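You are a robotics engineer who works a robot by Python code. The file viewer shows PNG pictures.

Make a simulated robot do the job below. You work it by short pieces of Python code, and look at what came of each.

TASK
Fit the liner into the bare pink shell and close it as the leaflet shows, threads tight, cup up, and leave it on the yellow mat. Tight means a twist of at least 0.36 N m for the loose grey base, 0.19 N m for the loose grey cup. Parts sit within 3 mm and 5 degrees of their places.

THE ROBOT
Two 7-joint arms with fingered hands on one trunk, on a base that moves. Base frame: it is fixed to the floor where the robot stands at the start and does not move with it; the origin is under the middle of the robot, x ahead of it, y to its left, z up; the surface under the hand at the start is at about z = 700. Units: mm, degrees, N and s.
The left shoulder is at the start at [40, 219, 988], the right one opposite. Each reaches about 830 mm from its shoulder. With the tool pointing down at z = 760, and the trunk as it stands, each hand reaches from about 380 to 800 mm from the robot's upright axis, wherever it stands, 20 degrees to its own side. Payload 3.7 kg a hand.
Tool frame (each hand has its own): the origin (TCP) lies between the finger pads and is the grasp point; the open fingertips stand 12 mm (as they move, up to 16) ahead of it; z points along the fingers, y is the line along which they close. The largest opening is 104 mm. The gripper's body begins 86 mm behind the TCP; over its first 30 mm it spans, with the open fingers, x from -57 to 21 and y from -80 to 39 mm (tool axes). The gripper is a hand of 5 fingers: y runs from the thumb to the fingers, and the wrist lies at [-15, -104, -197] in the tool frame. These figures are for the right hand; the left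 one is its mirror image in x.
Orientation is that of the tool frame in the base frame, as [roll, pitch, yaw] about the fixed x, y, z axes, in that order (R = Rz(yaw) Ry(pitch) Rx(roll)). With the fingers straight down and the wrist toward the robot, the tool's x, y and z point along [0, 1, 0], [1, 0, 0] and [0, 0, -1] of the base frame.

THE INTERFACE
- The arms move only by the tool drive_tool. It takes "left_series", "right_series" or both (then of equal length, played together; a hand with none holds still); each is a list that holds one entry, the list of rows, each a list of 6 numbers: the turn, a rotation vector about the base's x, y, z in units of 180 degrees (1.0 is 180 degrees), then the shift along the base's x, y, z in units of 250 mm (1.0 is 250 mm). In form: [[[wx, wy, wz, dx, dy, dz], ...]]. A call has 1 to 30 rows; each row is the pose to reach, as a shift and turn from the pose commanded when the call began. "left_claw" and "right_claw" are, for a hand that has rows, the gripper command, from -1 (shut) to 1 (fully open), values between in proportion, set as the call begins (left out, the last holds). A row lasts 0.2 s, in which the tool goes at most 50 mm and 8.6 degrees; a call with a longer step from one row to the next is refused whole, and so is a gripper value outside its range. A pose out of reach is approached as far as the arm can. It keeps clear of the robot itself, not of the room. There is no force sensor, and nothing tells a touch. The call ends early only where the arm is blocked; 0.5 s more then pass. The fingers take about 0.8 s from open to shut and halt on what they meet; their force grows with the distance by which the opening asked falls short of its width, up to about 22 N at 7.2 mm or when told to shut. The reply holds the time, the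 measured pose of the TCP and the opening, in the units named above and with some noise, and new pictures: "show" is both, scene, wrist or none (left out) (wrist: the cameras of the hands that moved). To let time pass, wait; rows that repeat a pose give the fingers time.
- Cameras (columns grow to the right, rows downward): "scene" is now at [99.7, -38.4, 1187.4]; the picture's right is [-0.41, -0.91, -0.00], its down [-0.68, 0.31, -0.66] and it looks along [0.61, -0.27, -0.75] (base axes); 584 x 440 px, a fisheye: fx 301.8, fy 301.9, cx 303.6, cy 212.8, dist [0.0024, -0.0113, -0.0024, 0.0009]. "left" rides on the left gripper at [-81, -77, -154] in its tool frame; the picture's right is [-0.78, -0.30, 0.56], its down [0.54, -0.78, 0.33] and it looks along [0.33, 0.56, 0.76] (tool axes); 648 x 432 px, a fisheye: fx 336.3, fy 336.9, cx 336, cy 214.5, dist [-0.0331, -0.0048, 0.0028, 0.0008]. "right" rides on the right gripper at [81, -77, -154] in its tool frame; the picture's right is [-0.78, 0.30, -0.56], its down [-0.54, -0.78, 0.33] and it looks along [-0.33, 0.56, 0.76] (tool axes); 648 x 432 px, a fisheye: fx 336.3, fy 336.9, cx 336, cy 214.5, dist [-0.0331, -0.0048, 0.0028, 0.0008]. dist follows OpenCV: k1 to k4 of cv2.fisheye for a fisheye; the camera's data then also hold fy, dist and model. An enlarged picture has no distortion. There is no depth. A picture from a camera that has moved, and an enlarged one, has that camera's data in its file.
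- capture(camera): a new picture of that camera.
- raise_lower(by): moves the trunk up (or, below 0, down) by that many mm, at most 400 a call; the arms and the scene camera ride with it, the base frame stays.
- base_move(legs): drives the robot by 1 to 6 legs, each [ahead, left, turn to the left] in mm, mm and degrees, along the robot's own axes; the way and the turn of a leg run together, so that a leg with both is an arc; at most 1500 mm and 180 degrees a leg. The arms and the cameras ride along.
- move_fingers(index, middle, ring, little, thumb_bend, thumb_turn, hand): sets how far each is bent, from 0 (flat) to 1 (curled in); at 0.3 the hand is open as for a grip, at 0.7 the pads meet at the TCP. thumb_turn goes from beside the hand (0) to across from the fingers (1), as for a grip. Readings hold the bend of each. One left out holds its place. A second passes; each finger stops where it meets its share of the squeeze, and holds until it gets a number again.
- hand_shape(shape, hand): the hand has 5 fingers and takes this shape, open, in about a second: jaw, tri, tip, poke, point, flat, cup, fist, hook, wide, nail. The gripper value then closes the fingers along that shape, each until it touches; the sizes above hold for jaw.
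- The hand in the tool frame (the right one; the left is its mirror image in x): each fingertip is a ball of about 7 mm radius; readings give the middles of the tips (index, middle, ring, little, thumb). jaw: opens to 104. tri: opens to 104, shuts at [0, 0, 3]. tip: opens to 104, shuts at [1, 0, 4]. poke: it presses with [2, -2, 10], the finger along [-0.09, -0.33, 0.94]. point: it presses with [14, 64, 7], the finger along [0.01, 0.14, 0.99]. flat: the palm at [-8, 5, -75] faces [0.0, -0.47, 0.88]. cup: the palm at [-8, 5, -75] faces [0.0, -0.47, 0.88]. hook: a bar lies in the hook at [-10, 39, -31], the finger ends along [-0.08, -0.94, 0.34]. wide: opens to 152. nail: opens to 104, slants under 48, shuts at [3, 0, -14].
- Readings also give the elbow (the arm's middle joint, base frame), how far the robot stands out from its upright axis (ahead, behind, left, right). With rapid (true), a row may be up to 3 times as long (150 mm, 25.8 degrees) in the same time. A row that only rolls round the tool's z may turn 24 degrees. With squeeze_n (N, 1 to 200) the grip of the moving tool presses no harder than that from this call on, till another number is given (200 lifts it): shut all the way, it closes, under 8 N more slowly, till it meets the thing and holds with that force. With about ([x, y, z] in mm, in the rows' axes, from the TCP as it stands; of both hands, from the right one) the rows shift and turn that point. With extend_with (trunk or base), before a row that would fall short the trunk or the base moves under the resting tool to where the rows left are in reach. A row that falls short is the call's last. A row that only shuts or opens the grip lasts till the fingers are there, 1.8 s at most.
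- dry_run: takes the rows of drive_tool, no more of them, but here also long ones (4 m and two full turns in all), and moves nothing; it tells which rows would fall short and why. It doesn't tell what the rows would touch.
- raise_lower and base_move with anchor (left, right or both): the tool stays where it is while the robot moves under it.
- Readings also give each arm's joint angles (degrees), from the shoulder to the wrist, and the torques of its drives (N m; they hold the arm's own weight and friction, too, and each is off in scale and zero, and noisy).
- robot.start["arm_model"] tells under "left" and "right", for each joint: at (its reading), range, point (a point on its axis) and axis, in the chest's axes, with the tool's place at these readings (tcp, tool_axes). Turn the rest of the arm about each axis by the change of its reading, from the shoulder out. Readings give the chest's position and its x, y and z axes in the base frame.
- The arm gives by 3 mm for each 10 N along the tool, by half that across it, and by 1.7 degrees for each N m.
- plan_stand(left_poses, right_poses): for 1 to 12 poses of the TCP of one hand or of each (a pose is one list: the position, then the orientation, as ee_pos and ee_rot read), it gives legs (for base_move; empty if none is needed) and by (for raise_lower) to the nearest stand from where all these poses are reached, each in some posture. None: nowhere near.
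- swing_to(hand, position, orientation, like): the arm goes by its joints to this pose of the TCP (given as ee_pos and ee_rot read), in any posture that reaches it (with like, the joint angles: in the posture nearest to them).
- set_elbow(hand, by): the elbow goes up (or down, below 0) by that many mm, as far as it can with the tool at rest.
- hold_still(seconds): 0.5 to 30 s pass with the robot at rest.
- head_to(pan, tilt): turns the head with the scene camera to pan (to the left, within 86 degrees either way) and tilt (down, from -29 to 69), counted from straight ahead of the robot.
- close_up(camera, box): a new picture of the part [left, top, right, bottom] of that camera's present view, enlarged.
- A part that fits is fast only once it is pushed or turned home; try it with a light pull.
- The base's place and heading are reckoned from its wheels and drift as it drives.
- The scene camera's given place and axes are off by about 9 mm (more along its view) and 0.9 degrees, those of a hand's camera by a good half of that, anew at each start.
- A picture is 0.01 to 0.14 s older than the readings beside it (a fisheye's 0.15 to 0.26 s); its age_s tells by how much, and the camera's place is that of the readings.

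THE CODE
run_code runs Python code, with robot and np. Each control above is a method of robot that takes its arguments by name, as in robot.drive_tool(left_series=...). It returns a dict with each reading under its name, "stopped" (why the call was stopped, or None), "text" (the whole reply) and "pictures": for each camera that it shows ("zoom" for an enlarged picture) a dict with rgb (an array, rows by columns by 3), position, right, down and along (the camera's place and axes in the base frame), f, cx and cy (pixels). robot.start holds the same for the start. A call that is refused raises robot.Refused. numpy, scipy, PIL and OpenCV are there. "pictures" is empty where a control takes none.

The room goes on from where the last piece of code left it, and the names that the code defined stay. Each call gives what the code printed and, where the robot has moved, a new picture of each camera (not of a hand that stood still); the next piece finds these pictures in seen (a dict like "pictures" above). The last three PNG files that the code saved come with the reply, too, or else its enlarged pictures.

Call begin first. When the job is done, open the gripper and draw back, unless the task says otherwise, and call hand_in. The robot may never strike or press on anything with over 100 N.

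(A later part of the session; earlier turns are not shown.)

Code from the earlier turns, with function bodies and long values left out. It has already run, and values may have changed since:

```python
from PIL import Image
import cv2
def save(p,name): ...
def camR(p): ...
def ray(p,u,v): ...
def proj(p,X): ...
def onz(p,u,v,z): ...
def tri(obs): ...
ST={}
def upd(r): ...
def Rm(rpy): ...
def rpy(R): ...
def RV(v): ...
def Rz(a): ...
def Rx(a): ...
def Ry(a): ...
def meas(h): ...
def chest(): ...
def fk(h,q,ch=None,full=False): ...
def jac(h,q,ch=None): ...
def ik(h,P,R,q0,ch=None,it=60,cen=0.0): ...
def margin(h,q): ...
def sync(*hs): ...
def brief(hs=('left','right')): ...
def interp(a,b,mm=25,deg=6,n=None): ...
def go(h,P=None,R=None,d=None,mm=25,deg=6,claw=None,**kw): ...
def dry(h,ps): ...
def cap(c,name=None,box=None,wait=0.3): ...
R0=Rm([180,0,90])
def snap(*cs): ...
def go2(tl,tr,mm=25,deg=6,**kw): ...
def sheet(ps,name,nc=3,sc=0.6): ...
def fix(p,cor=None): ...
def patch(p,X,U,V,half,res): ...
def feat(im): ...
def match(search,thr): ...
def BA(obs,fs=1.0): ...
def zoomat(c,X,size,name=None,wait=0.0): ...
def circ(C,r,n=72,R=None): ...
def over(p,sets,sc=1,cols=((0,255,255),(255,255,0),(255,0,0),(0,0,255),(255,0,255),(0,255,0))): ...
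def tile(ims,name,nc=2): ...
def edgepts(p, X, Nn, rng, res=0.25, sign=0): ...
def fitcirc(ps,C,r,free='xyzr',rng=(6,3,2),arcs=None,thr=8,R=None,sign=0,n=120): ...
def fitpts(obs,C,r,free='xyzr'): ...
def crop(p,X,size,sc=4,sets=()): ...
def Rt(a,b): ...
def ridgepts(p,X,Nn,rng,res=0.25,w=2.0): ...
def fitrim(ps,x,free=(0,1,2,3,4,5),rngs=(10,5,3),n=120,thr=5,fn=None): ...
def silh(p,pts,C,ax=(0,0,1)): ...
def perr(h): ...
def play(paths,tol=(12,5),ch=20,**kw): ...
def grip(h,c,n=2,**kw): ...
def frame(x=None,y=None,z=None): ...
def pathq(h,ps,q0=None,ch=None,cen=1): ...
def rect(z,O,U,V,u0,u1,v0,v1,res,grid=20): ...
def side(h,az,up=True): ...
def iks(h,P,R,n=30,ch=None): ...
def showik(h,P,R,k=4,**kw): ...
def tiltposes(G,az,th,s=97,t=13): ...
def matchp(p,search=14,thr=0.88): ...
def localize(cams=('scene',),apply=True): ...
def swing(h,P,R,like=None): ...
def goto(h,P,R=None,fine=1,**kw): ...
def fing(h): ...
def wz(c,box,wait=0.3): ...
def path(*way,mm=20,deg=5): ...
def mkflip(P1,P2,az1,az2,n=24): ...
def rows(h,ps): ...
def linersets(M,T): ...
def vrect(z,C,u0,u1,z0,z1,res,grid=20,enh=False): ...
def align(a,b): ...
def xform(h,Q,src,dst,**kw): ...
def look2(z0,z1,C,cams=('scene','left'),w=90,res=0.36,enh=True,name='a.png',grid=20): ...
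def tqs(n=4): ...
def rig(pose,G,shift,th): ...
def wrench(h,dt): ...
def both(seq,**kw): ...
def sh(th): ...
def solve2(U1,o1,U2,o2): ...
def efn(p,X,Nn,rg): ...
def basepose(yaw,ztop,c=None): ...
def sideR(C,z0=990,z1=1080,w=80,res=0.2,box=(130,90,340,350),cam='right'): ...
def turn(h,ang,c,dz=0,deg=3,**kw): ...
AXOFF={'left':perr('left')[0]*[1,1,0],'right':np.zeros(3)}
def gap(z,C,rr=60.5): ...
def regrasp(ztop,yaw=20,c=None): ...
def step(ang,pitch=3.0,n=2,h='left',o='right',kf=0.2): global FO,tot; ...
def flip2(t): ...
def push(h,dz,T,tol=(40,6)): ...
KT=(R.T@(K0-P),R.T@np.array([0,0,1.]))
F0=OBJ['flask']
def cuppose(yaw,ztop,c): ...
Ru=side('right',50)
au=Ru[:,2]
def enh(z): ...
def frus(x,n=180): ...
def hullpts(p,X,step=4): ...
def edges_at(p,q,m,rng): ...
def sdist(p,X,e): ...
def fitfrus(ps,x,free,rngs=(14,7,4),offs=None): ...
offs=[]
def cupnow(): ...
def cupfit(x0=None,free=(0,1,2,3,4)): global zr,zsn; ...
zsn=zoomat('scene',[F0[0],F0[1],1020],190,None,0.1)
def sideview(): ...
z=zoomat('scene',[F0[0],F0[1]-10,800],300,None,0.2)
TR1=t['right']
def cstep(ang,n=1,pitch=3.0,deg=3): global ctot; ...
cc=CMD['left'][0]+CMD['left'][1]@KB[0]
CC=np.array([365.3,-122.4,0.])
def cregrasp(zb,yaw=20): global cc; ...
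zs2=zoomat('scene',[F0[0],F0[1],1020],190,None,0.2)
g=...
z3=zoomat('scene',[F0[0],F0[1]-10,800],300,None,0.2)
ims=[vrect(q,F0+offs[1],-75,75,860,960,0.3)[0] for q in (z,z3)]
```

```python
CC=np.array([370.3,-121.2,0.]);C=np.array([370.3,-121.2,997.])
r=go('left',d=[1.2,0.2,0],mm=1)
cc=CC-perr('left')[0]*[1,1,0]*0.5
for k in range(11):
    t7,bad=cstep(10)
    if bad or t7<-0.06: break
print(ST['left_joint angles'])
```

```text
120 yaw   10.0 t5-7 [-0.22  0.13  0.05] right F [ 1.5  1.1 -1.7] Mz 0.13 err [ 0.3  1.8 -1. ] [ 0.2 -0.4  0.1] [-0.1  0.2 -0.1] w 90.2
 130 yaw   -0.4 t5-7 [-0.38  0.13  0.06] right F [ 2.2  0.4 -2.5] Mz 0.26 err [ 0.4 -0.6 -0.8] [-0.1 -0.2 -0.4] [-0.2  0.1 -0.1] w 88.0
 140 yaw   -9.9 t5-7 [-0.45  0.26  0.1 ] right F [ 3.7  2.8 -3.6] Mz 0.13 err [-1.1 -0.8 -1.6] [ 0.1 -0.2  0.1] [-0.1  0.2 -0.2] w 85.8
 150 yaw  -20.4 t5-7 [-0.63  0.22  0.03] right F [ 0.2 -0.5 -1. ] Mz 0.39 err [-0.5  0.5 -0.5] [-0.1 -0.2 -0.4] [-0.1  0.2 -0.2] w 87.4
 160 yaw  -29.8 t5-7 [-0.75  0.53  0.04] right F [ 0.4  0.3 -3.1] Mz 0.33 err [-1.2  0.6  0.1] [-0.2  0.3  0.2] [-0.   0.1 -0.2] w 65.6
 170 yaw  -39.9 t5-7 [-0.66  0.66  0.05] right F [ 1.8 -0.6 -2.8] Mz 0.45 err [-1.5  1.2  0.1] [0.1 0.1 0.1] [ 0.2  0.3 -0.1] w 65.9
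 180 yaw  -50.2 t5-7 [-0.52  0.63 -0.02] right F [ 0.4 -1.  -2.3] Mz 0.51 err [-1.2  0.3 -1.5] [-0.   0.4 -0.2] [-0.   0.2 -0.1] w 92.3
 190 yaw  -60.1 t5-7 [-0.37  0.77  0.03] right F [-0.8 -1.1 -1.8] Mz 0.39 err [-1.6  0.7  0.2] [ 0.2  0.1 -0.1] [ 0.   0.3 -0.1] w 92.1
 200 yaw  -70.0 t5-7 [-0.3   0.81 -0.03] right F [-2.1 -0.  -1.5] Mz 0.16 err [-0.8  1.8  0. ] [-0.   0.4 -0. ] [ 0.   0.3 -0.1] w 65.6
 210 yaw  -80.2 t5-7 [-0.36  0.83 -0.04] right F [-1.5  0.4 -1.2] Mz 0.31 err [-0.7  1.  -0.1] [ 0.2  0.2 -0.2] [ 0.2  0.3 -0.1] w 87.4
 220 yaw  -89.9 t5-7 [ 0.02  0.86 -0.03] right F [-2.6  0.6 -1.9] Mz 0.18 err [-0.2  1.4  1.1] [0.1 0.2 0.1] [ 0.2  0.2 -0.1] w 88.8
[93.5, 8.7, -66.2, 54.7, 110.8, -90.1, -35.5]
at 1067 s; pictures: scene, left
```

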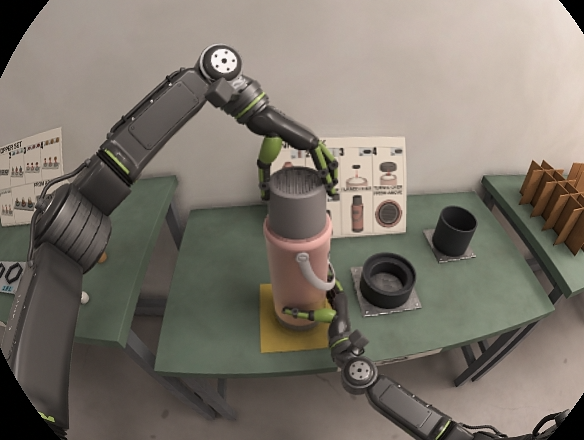

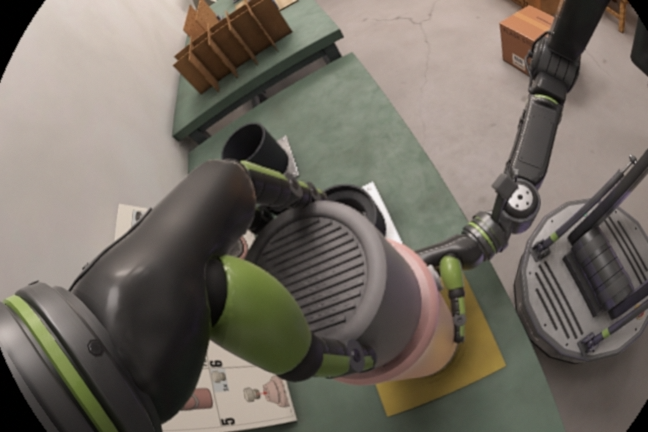

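```python
tl=tqs(4)
r=grip('left',0.45,3);r=grip('left',0.8,2);to=tqs(4)
print('left',wrench('left',tl['left']-to['left']),tl['left'][4:],to['left'][4:]);print('right',wrench('right',tl['right']-to['right']),wrench('right',to['right']-TR1),perr('left'))
zs3=zoomat('scene',[F0[0],F0[1],1020],190,None,0.2)
ims=[vrect(z,F0+offs[1],-75,75,900,1110,0.3,enh=True)[0] for z in (zs2,zs3)];tile(ims,'a.png',2)
zl=zoomat('left',[CC[0],CC[1],1010],170,None,0.2);Image.fromarray(enh(zl)['rgb']).resize((900,900)).save('b.png')
```

```text
left [ 0.68 -0.83 -4.71 -0.29 -0.27  0.2 ] [ 0.01  0.88 -0.01] [0.59 0.46 0.13]
right [-3.47  0.55 -0.69 -0.22  0.25  0.02] [ 0.39 -0.47 -0.61  0.06 -0.16  0.19] (array([ 0.03,  0.29, -2.3 ]), array([0.1 , 0.1 , 0.08]))
at 1073 s; pictures: scene, left, a.png, b.png
```

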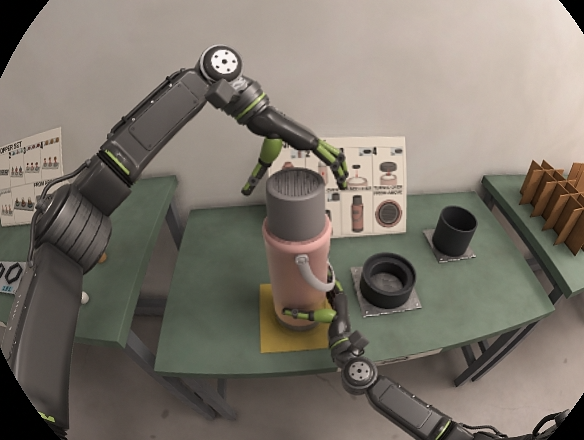

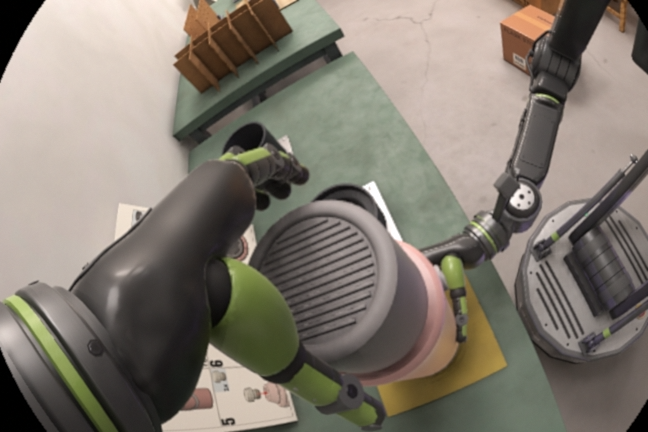

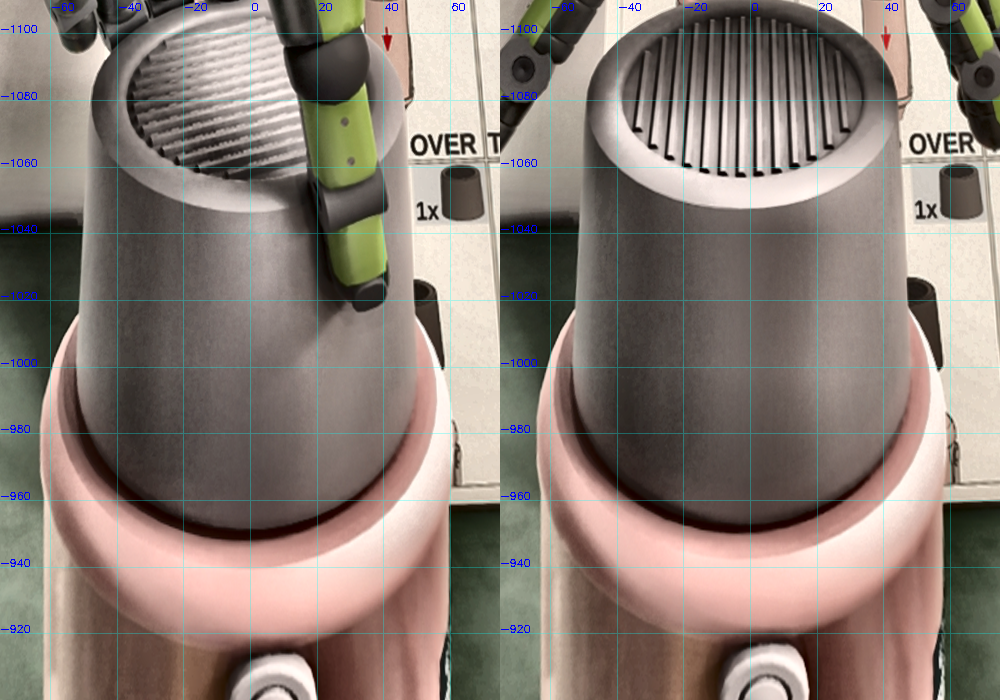

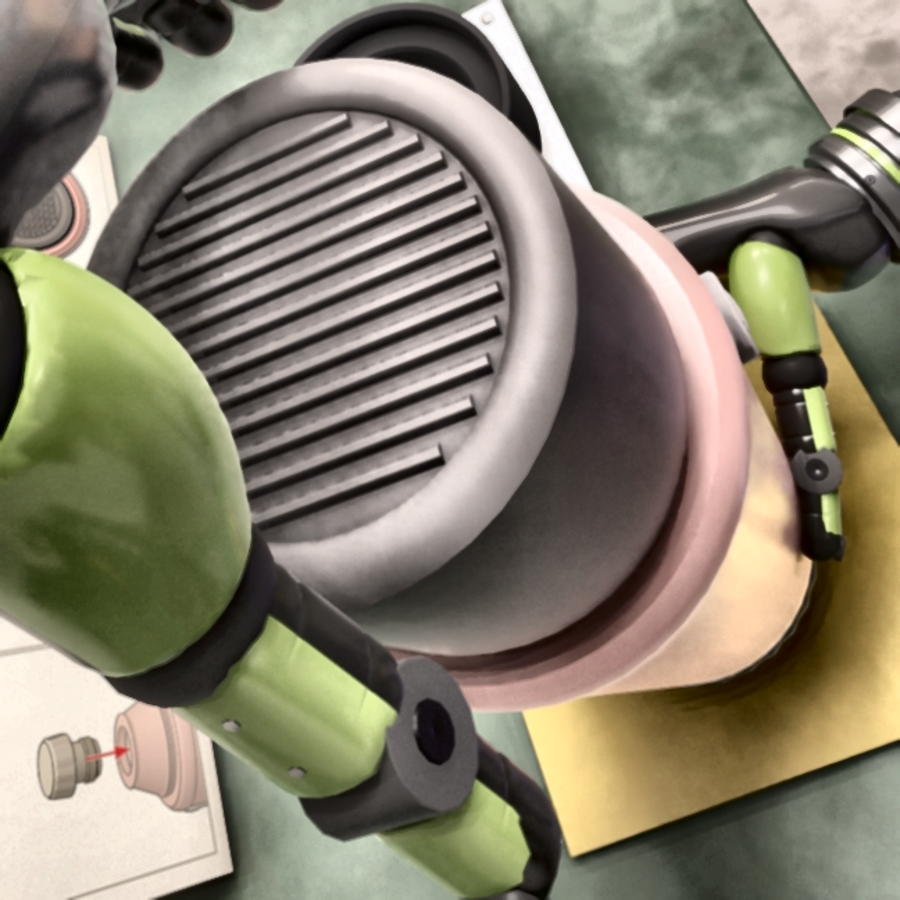

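```python
for zz,zb in ((zsn,1005.3),(zs2,1004.3),(zs3,1003.3)):
    x,q=fitfrus([zz],np.r_[368,-121.5,zb,0,0,51.05,47.06,79.9],(0,1),offs=[offs[1]],rngs=(14,7,4));print(x[:3],q)
CC=np.array([372.,-120.3,0.]);C=np.array([372.,-120.3,997.])
tb=cregrasp(1004)
```

```text
[ 361.9  -121.95 1005.3 ] (277, np.float64(0.85))
[ 366.25 -121.16 1004.3 ] (279, np.float64(0.67))
[ 367.23 -119.85 1003.3 ] (293, np.float64(1.41))
left w 89.7 [0.39, 0.37, 0.4, 0.43, 0.33, 0.98] [[-5.7, 47.4, 3.7], [11.3, 50.1, 3.8], [28.3, 47.0, 0.5], [42.5, 44.0, -12.6], [-1.4, -55.0, 3.4]]
after grip [-0.76 -1.68 -1.17  0.24  0.15  0.17] 0.115 0.1 (array([ 1.91, -1.1 ,  1.49]), array([-0.23,  0.33, -0.08])) [ 1.82  0.62 -1.41]
at 1088 s; pictures: scene, left
```

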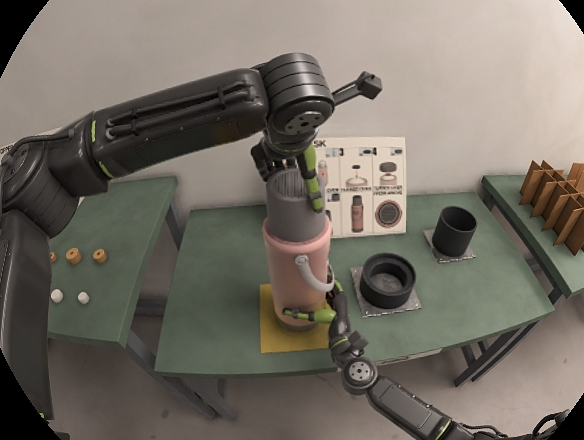

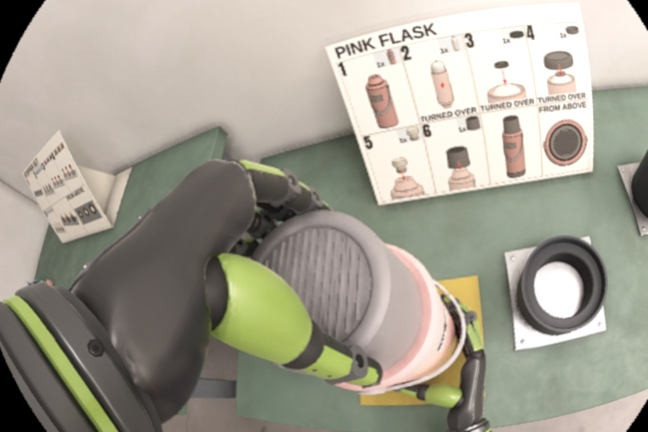

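```python
CC=np.array([372.3,-120.7,0.]);cc=CC-perr('left')[0]*[1,1,0]*0.5
for k in range(11):
    t7,bad=cstep(10)
    if bad or t7<-0.08: break
print(ST['left_joint angles'])
```

```text
230 yaw   10.2 t5-7 [-0.71  0.06  0.08] right F [ 1.4 -1.5 -1.4] Mz 0.52 err [-0.   0.6  2. ] [0.2 0.4 0.1] [-0.3  0.1 -0.1] w 89.4
 240 yaw    0.1 t5-7 [-1.03  0.11  0.11] right F [ 0.6  1.2 -0.9] Mz 0.01 err [ 0.5 -0.   1.3] [0.1 0.4 0. ] [-0.4 -0.  -0.2] w 89.3
 250 yaw   -9.8 t5-7 [-0.93  0.18  0.07] right F [ 0.4 -1.4 -0.7] Mz 0.48 err [ 1.7 -0.  -0.3] [0.3 0.5 0.1] [-0.5 -0.1 -0.1] w 94.3
 260 yaw  -19.7 t5-7 [-1.    0.3   0.09] right F [-2.  -2.2 -0.2] Mz 0.34 err [ 1.1 -1.   0.8] [0.4 0.2 0.2] [-0.4  0.1 -0.3] w 94.4
 270 yaw  -29.7 t5-7 [-0.74  0.48  0.08] right F [-1.2 -1.6 -1.6] Mz 0.29 err [1.  0.4 0.3] [0.3 0.4 0.2] [-0.2  0.1 -0. ] w 94.4
 280 yaw  -39.9 t5-7 [-0.66  0.72  0.06] right F [-1.3 -1.9 -0.6] Mz 0.41 err [ 0.6 -1.1  0.4] [0.2 0.2 0. ] [-0.4  0.1 -0. ] w 94.4
 290 yaw  -50.1 t5-7 [-0.54  0.48  0.  ] right F [-0.4 -0.8 -2.3] Mz 0.35 err [-0.1 -0.1  0.7] [ 0.2  0.2 -0.2] [-0.4  0.1 -0. ] w 94.6
 300 yaw  -59.8 t5-7 [-0.49  0.58 -0.01] right F [-1.3 -0.1 -2.8] Mz 0.15 err [ 0.5  1.2 -0.2] [0.3 0.1 0.1] [-0.2  0.2 -0.2] w 94.6
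 310 yaw  -70.0 t5-7 [-0.39  0.63 -0.01] right F [-2.8 -1.  -2. ] Mz 0.20 err [ 0.5 -0.9  1. ] [ 0.4  0.1 -0.1] [-0.2  0.2  0. ] w 94.6
 320 yaw  -80.2 t5-7 [-0.23  0.68 -0.01] right F [-2.4 -0.6 -2.7] Mz 0.20 err [ 0.4 -0.4  1. ] [ 0.4  0.1 -0.3] [-0.2  0.2  0. ] w 94.6
 330 yaw  -89.9 t5-7 [0.52 0.84 0.07] right F [-1.1  5.3 -2.5] Mz 0.21 err [1.7 0.6 0.1] [0.3 0.1 0. ] [-0.   0.  -0.7] w 94.0
[94.1, 8.0, -67.1, 53.6, 111.3, -89.8, -35.8]
at 1106 s; pictures: scene, right, left
```

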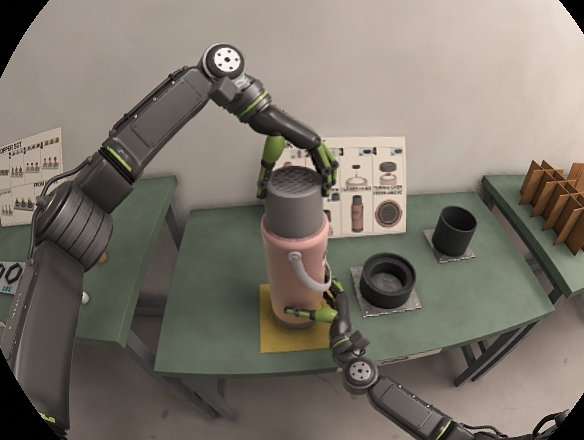

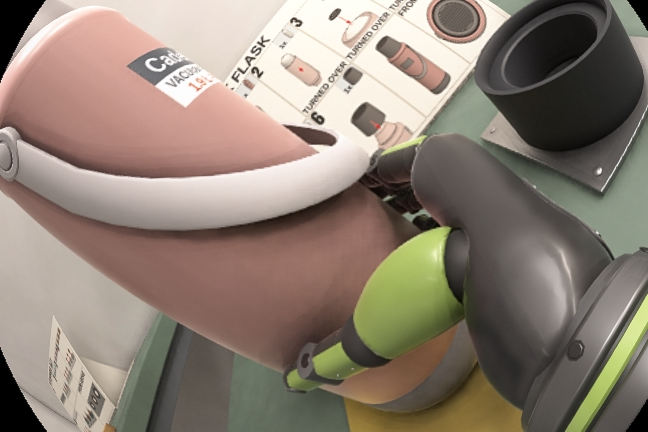

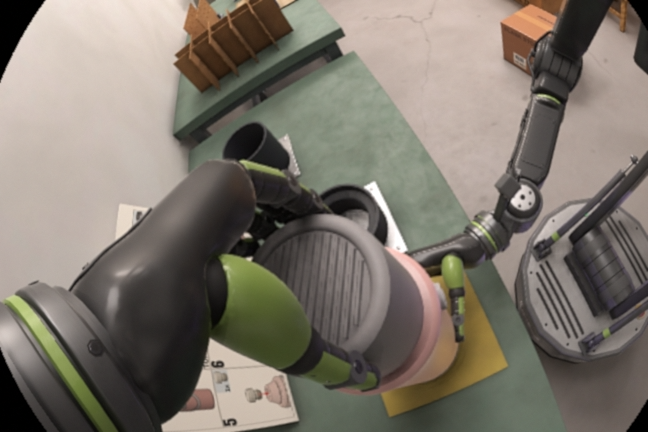

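```python
t=tqs(3);fing('right');fing('left');print(wrench('right',t['right']-TR1),t['left'][4:],perr('right'),perr('left'))
z4=zoomat('scene',[F0[0],F0[1]-10,800],300,None,0.2);zs4=zoomat('scene',[F0[0],F0[1],1020],190,None,0.2)
ims=[rect(q,np.array([0,0,702.]),np.array([0,-1.,0]),np.array([-1.,0,0]),20,225,-480,-255,0.4,20) for q in (z3,z4)];tile(ims,'a.png',2)
ims=[vrect(z,F0+offs[1],-85,65,900,1110,0.3,enh=True)[0] for z in (zs3,zs4)];tile(ims,'b.png',2)
```

```text
right w 105.1 [0.3, 0.3, 0.3, 0.38, 0.3, 0.98] [[5.8, 60.3, 2.1], [-11.0, 60.0, 4.7], [-27.1, 59.2, 0.0], [-43.3, 50.3, -15.5], [-0.3, -61.1, 2.2]]
left w 93.0 [0.41, 0.39, 0.41, 0.43, 0.33, 0.98] [[-6.4, 44.6, 4.5], [11.6, 48.3, 4.7], [26.9, 45.4, -0.6], [42.5, 44.0, -12.6], [0.4, -56.7, 2.2]]
[-0.9   4.6  -1.29  0.45 -0.62  0.43] [0.52 0.77 0.07] (array([-0.85, -4.78, -0.5 ]), array([-0.34, -0.21, -0.5 ])) (array([1.88, 0.7 , 0.2 ]), array([0.39, 0.1 , 0.12]))
at 1108 s; pictures: scene, a.png, b.png
```

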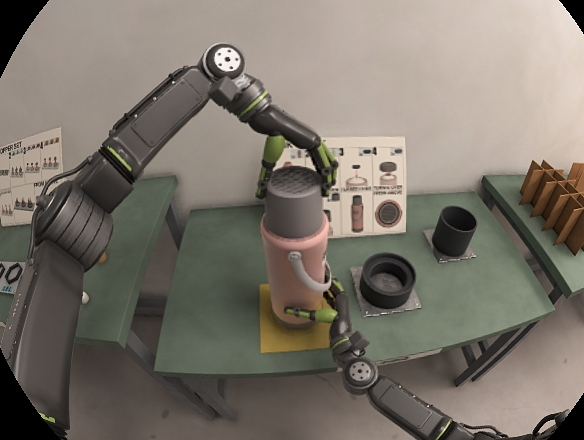

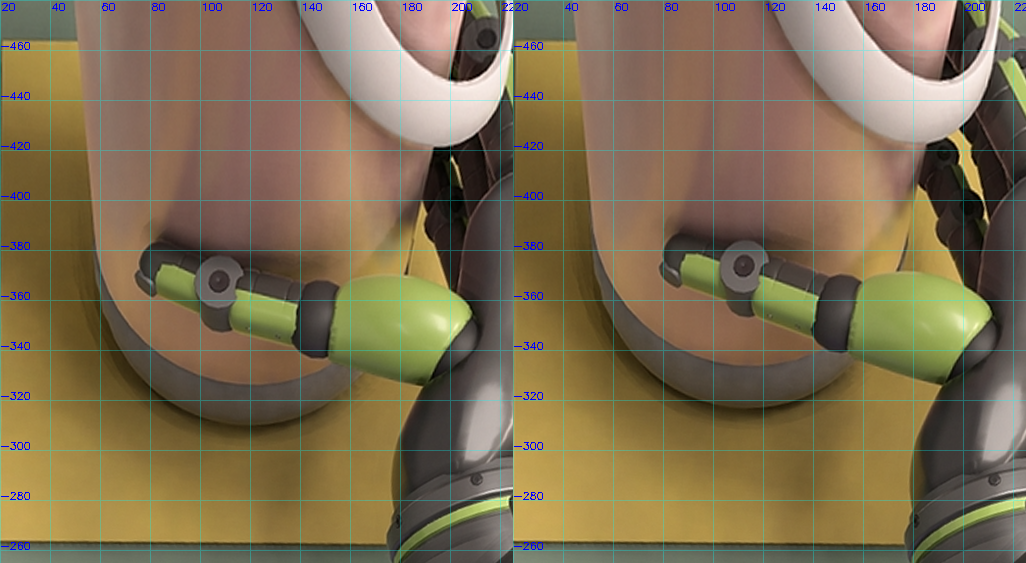

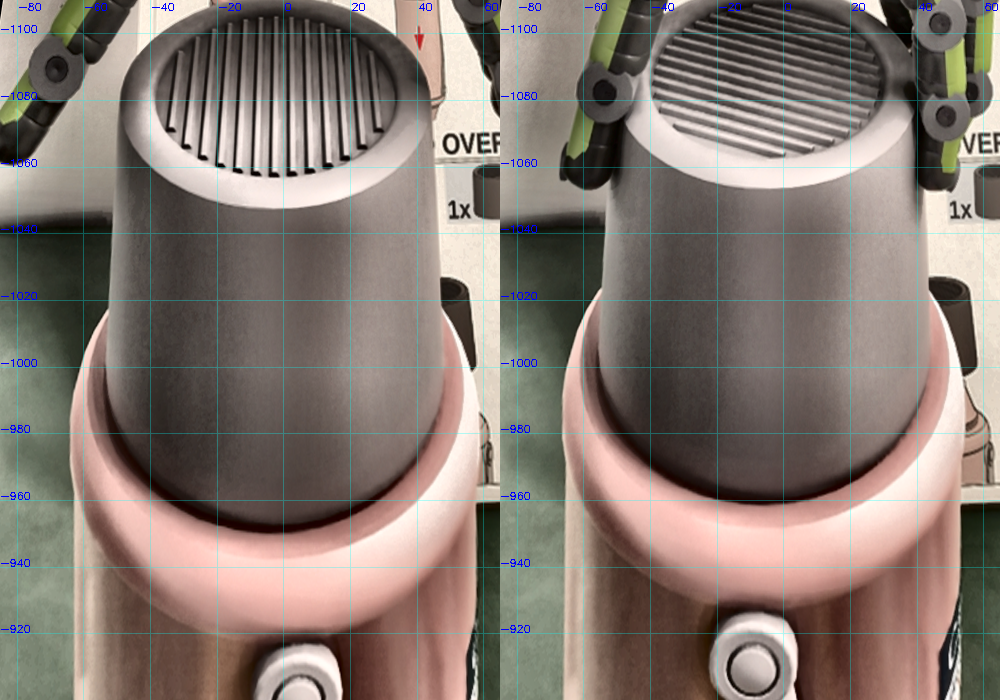

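```python
r=grip('right',0.5,3);r=grip('right',0.7,3);r=grip('right',1,3);print(perr('right'),perr('left'))
t=tqs(2);print(t['left'][4:])
r=grip('left',0.35,3);r=grip('left',0.5,3);r=grip('left',0.85,3);to=tqs(3);print(wrench('left',t['left']-to['left']),to['left'][4:])
z5=zoomat('scene',[F0[0],F0[1]-10,800],300,None,0.2);zs5=zoomat('scene',[F0[0],F0[1],1020],190,None,0.2)
for zz,zb in ((zs3,1003.3),(zs4,1002.3),(zs5,1002.3)):
    x,q=fitfrus([zz],np.r_[372 if zz is not zs3 else 367,-117 if zz is not zs3 else -120,zb,0,0,51.05,47.06,79.9],(0,1),offs=[offs[1]],rngs=(14,7,4));print(x[:3],q)
ims=[rect(q,np.array([0,0,702.]),np.array([0,-1.,0]),np.array([-1.,0,0]),20,225,-480,-255,0.4,20) for q in (z4,z5)];tile(ims,'a.png',2)
ims=[vrect(z,F0+offs[1],-85,65,900,1120,0.3,enh=True)[0] for z in (zsn,zs5)];tile(ims,'b.png',2)
```

```text
(array([-1.55, -1.18,  1.1 ]), array([ 0.18,  0.24, -0.1 ])) (array([1.48, 0.8 , 0.1 ]), array([0.29, 0.2 , 0.04]))
[0.48 0.7  0.07]
[-0.44 -1.22 -3.12 -0.2  -0.14  0.1 ] [0.59 0.46 0.12]
[ 367.26 -119.84 1003.3 ] (293, np.float64(1.47))
[ 375.37 -116.95 1002.3 ] (271, np.float64(0.98))
[ 373.09 -114.23 1002.3 ] (291, np.float64(0.98))
at 1118 s; pictures: scene, right, left, a.png, b.png
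```

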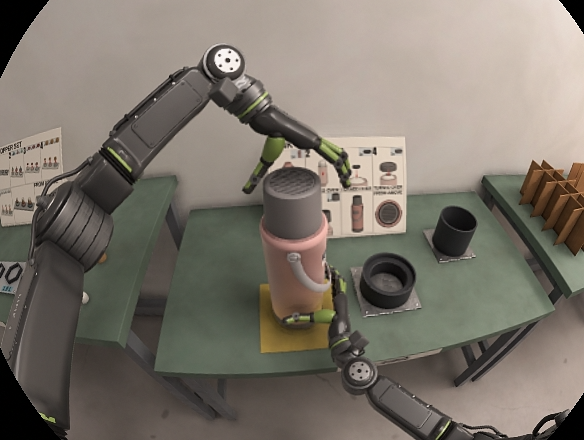

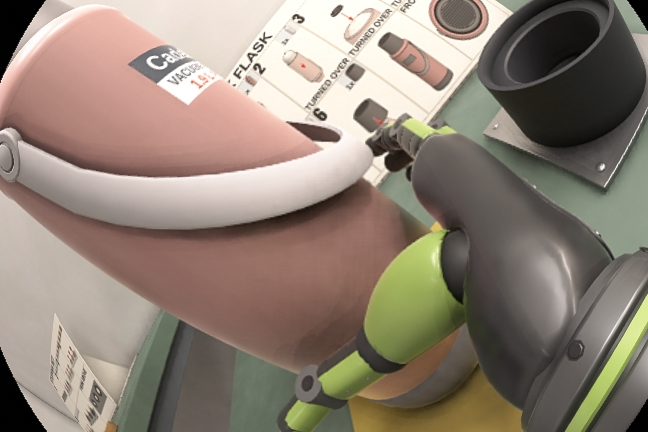

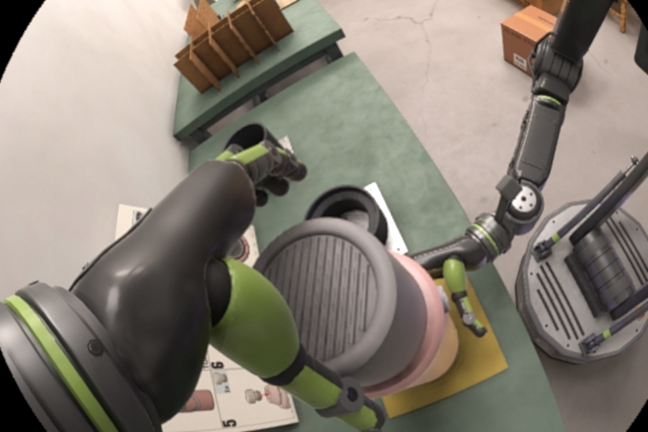

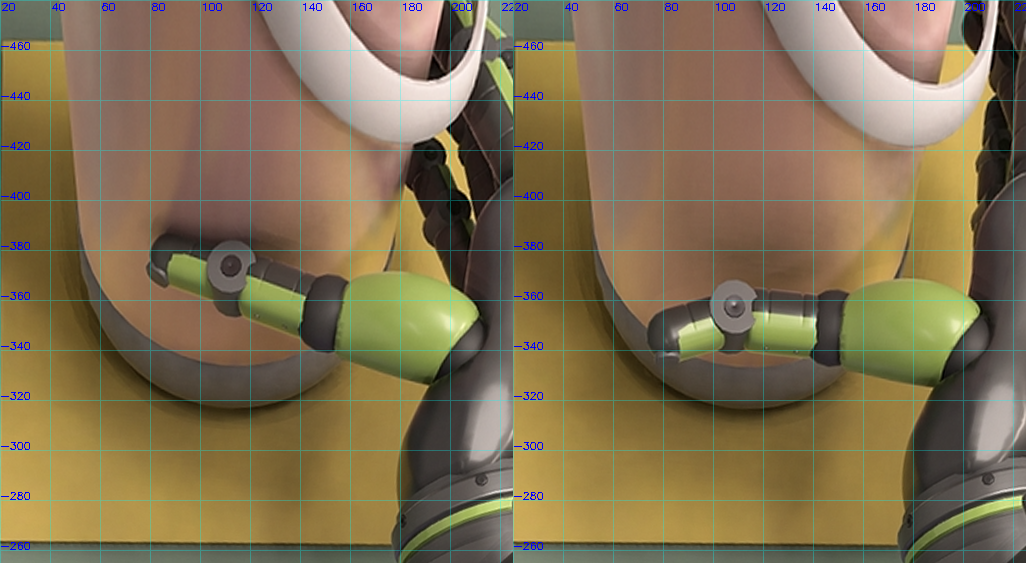

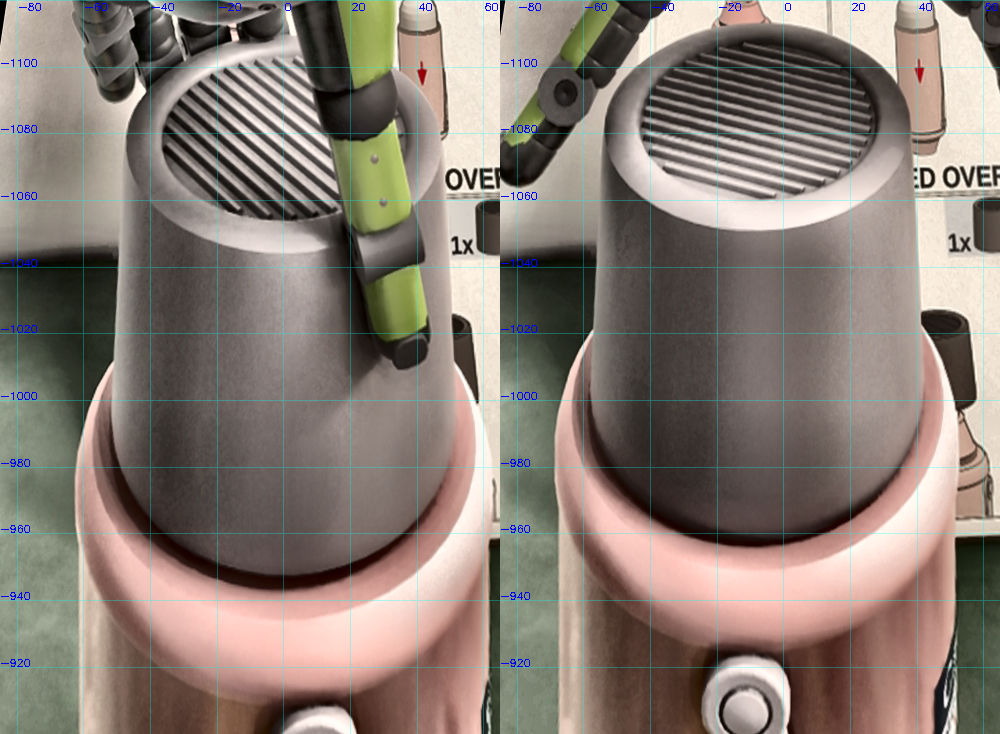

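```python
F1=np.array([377.3,-114.7,997.])
def right_view(F):
    P=np.array([F[0],F[1],803.]);sync('right')
    r=goto('right',P-au*115,Ru,mm=15,fine=0)
    r=goto('right',P-au*135+[0,0,122],Ru,mm=20);return r
r=right_view(F1);print(r['bad'],ST['right_ee_pos'])
zr2=zoomat('right',[F1[0],F1[1],1000],150,None,0.4);print(zr2['position'])
im,U=vrect(zr2,F1+offs[0],-75,75,950,1090,0.17,enh=True);Image.fromarray(im).save('a.png');print(U)
```

```text
False [290.6, -219.1, 925.1]
[ 134.2  -283.19 1000.58]
[ 0.59 -0.81  0.  ]
at 1124 s; pictures: scene, right, a.png
```

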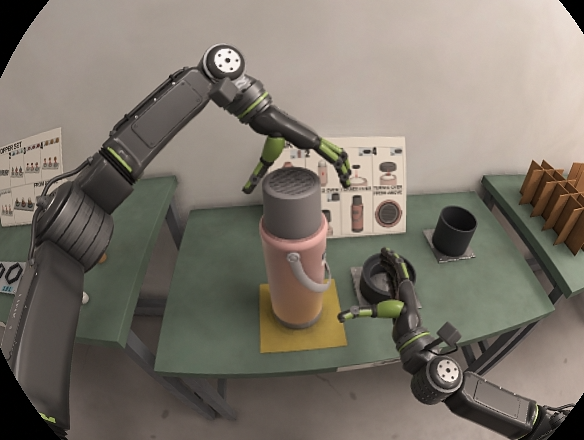

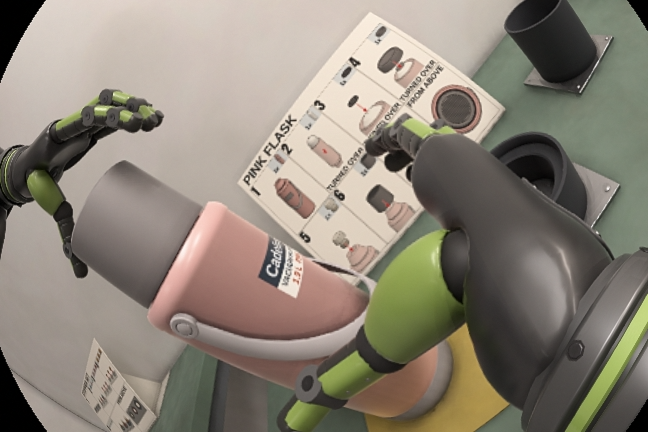

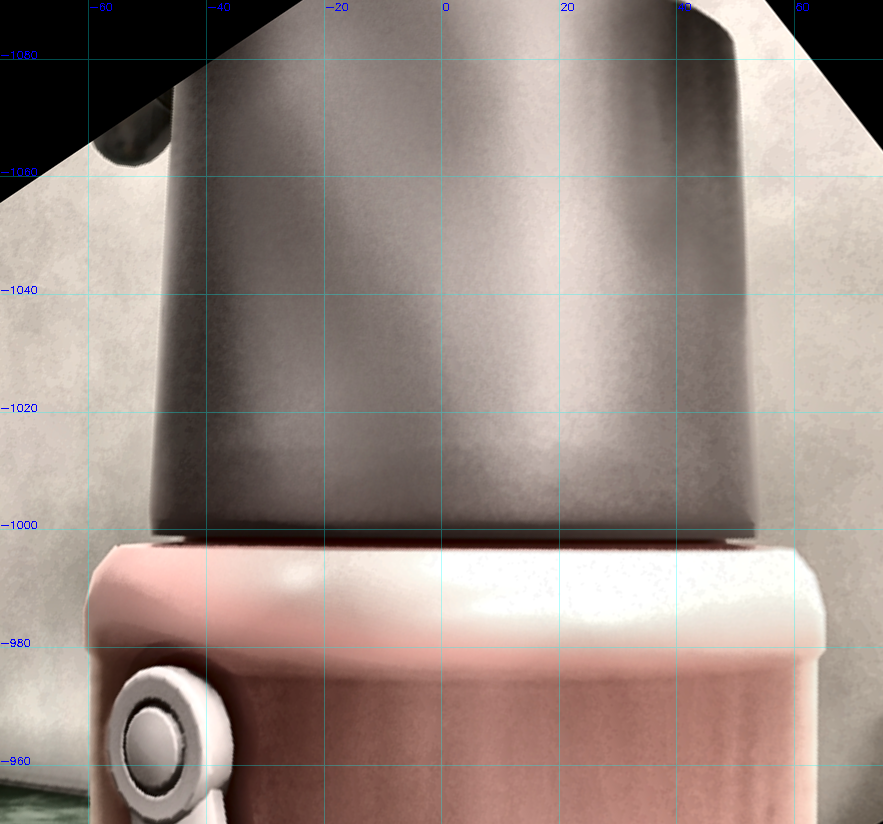

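```python
F1=np.array([378.5,-115.,997.]);CC=F1*[1,1,0];C=F1.copy()
tb=cregrasp(1002.5)
Pg=np.array([F1[0],F1[1],803.])
r=goto('right',Pg-au*115,Ru,mm=15,fine=0);r=goto('right',Pg-au*50,Ru,mm=15,fine=0)
r=goto('right',Pg-au*12,Ru,mm=10);TR=tqs(3);print(ST['right_ee_pos'])
for d in (-6,-2,2,5,8):
    r=go('right',Pg+au*d,Ru,mm=3);t=tqs(2);w=wrench('right',t['right']-TR['right']);print(d,w,'along %.1f'%(w[:3]@au),wrench('left',t['left']-TR['left'])[:3],ST['right_ee_pos'])
    if w[:3]@au>2.5: break
```

```text
left w 91.8 [0.41, 0.39, 0.4, 0.3, 0.34, 0.98] [[-6.6, 43.7, 3.5], [10.6, 47.5, 4.3], [27.5, 46.0, -0.4], [43.6, 59.0, -21.5], [0.3, -56.0, 3.4]]
after grip [-0.55 -1.35 -0.8   0.21  0.15  0.12] 0.12 0.08499999999999999 (array([1.01, 0.  , 1.09]), array([ 0.03, -0.09,  0.22])) [-10.47 -23.34  -2.37]
[369.8, -126.7, 803.8]
-6 [ 2.21  1.7  -0.61 -0.06  0.15 -0.38] along 2.7 [-1.09  0.27 -0.44] [373.8, -121.6, 803.9]
at 1148 s; pictures: scene, right, left
```

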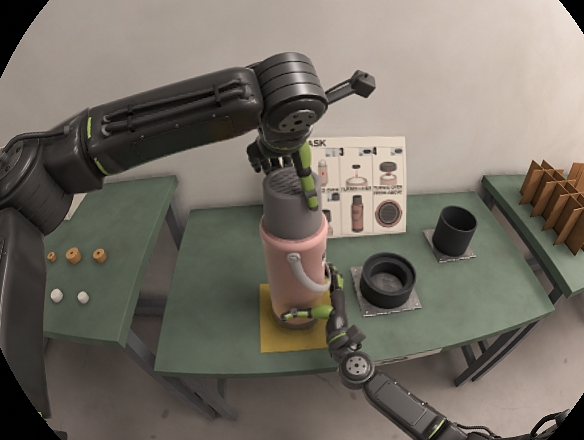

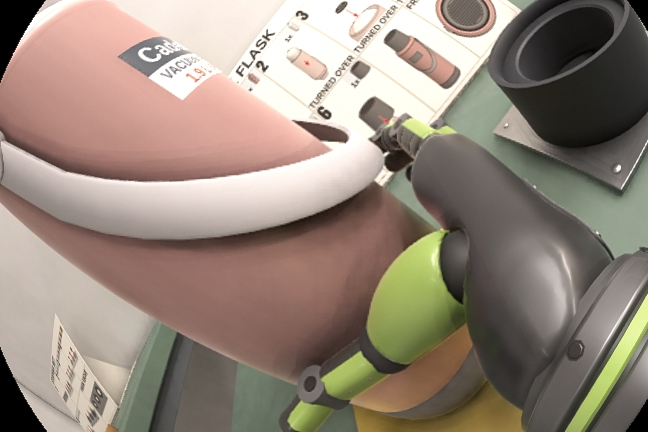

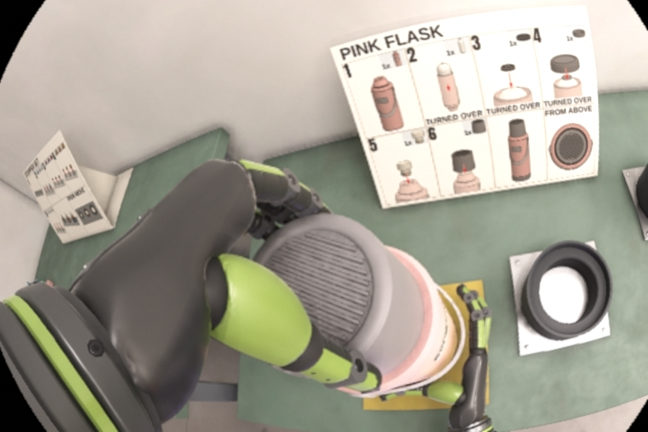

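```python
TRb=tqs(3)
for d in (-3,0,3,6,9):
    r=go('right',Pg+au*d,Ru,mm=3);t=tqs(2);w=wrench('right',t['right']-TRb['right']);print(d,w,'along %.1f'%(w[:3]@au),wrench('left',t['left']-TR['left'])[:3],ST['right_ee_pos'],(meas('right')[0]-Pg)@au)
    if w[:3]@au>2.5: break
z=zoomat('scene',[F1[0],F1[1]-20,800],260,None,0.2);Image.fromarray(over(enh(z),[circ(Pg,60.5)],sc=1.5)).save('a.png')
zl=zoomat('left',[F1[0]-20,F1[1]-50,800],260,None,0.2);Image.fromarray(over(enh(zl),[circ(Pg,60.5)],sc=1.5)).save('b.png')
```

```text
-3 [ 3.98  2.2  -0.21  0.09 -0.19 -0.16] along 4.2 [-1.85  0.25 -0.85] [375.7, -120.3, 804.2] -5.859840855652899
at 1152 s; pictures: scene, a.png, b.png
```

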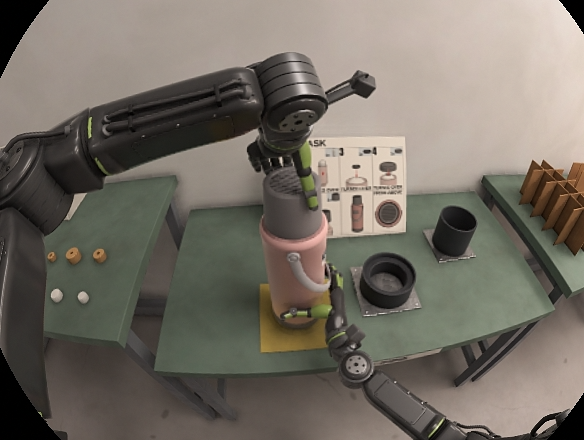

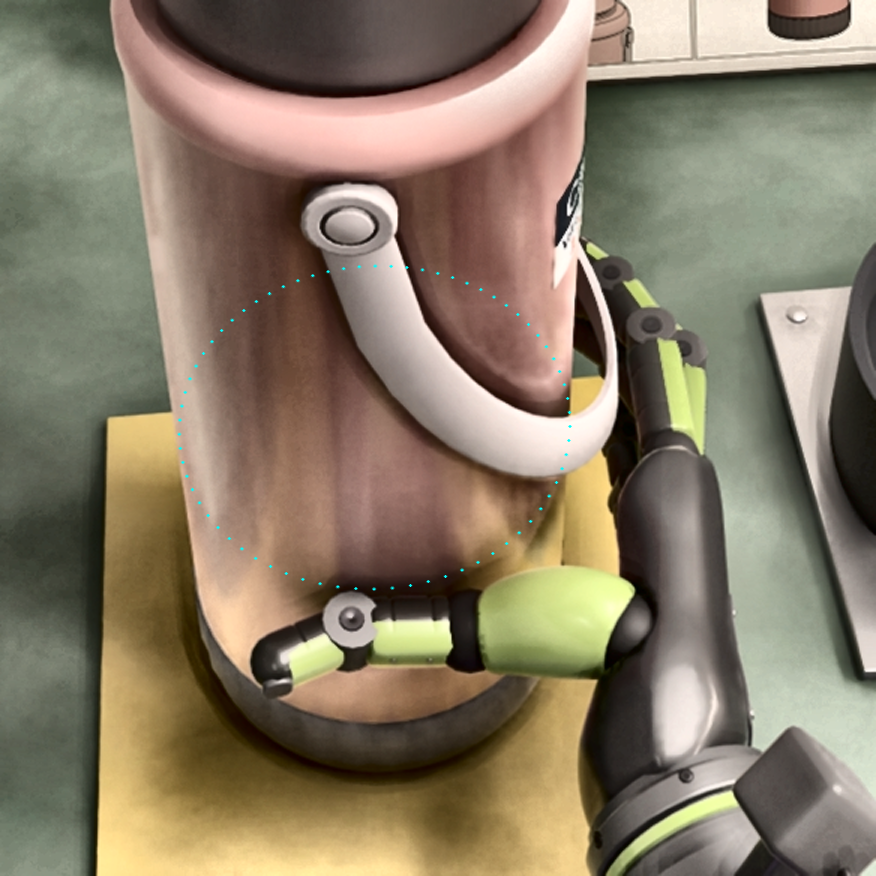

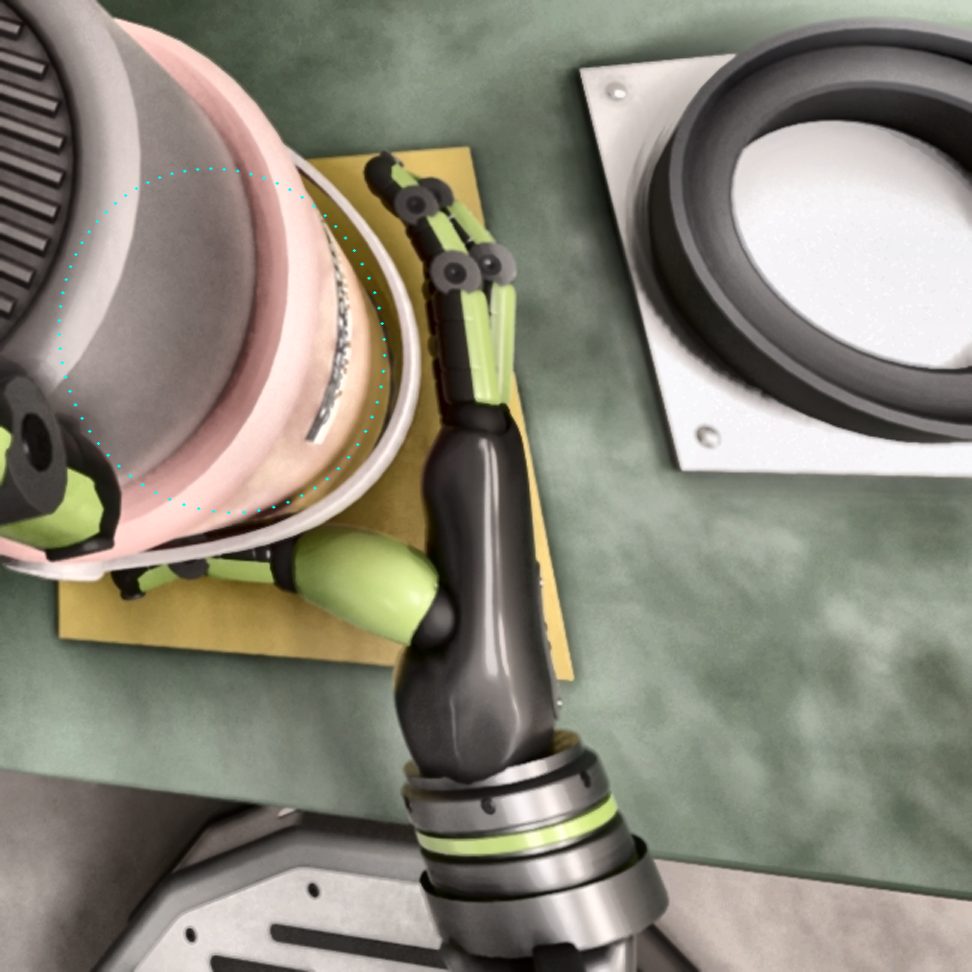

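```python
r=go('right',d=[-5,0,0],mm=3);r=go('right',d=[0,3,0],mm=3);TRb=tqs(3);print(ST['right_ee_pos'],wrench('right',TRb['right']-TR['right']))
for k in range(4):
    r=go('right',d=[0,3,0],mm=3);t=tqs(2);w=wrench('right',t['right']-TRb['right']);print(w,wrench('left',t['left']-TR['left'])[:3],ST['right_ee_pos'],perr('right')[0])
    if np.linalg.norm(w[:2])>2.8: break
zl=zoomat('left',[F1[0]-20,F1[1]-50,800],260,None,0.2);Image.fromarray(over(enh(zl),[circ(Pg,60.5)],sc=1.2)).save('b.png')
z=zoomat('scene',[F1[0],F1[1]-20,800],260,None,0.2);Image.fromarray(over(enh(z),[circ(Pg,60.5)],sc=1.2)).save('a.png')
```

```text
[372.2, -115.9, 804.5] [-0.41  1.04  0.54 -0.02  0.12 -0.24]
[ 0.65  0.05 -0.83  0.01 -0.08  0.01] [-0.11  0.36 -0.93] [372.4, -113.8, 803.5] [ 0.83 -2.5   0.5 ]
[ 0.47  0.35 -0.81  0.07 -0.17 -0.03] [ 0.2  -0.29 -0.71] [371.5, -110.0, 803.7] [-0.07 -1.7   0.7 ]
[ 0.9   1.34 -1.15  0.07 -0.19 -0.23] [-0.08  0.62 -1.04] [372.4, -107.8, 803.7] [ 0.83 -2.5   0.7 ]
[ 0.7   1.89 -0.43  0.05 -0.13 -0.23] [-0.44  1.02 -1.07] [370.7, -103.4, 803.8] [-0.87 -1.1   0.8 ]
at 1160 s; pictures: scene, right, b.png, a.png
```

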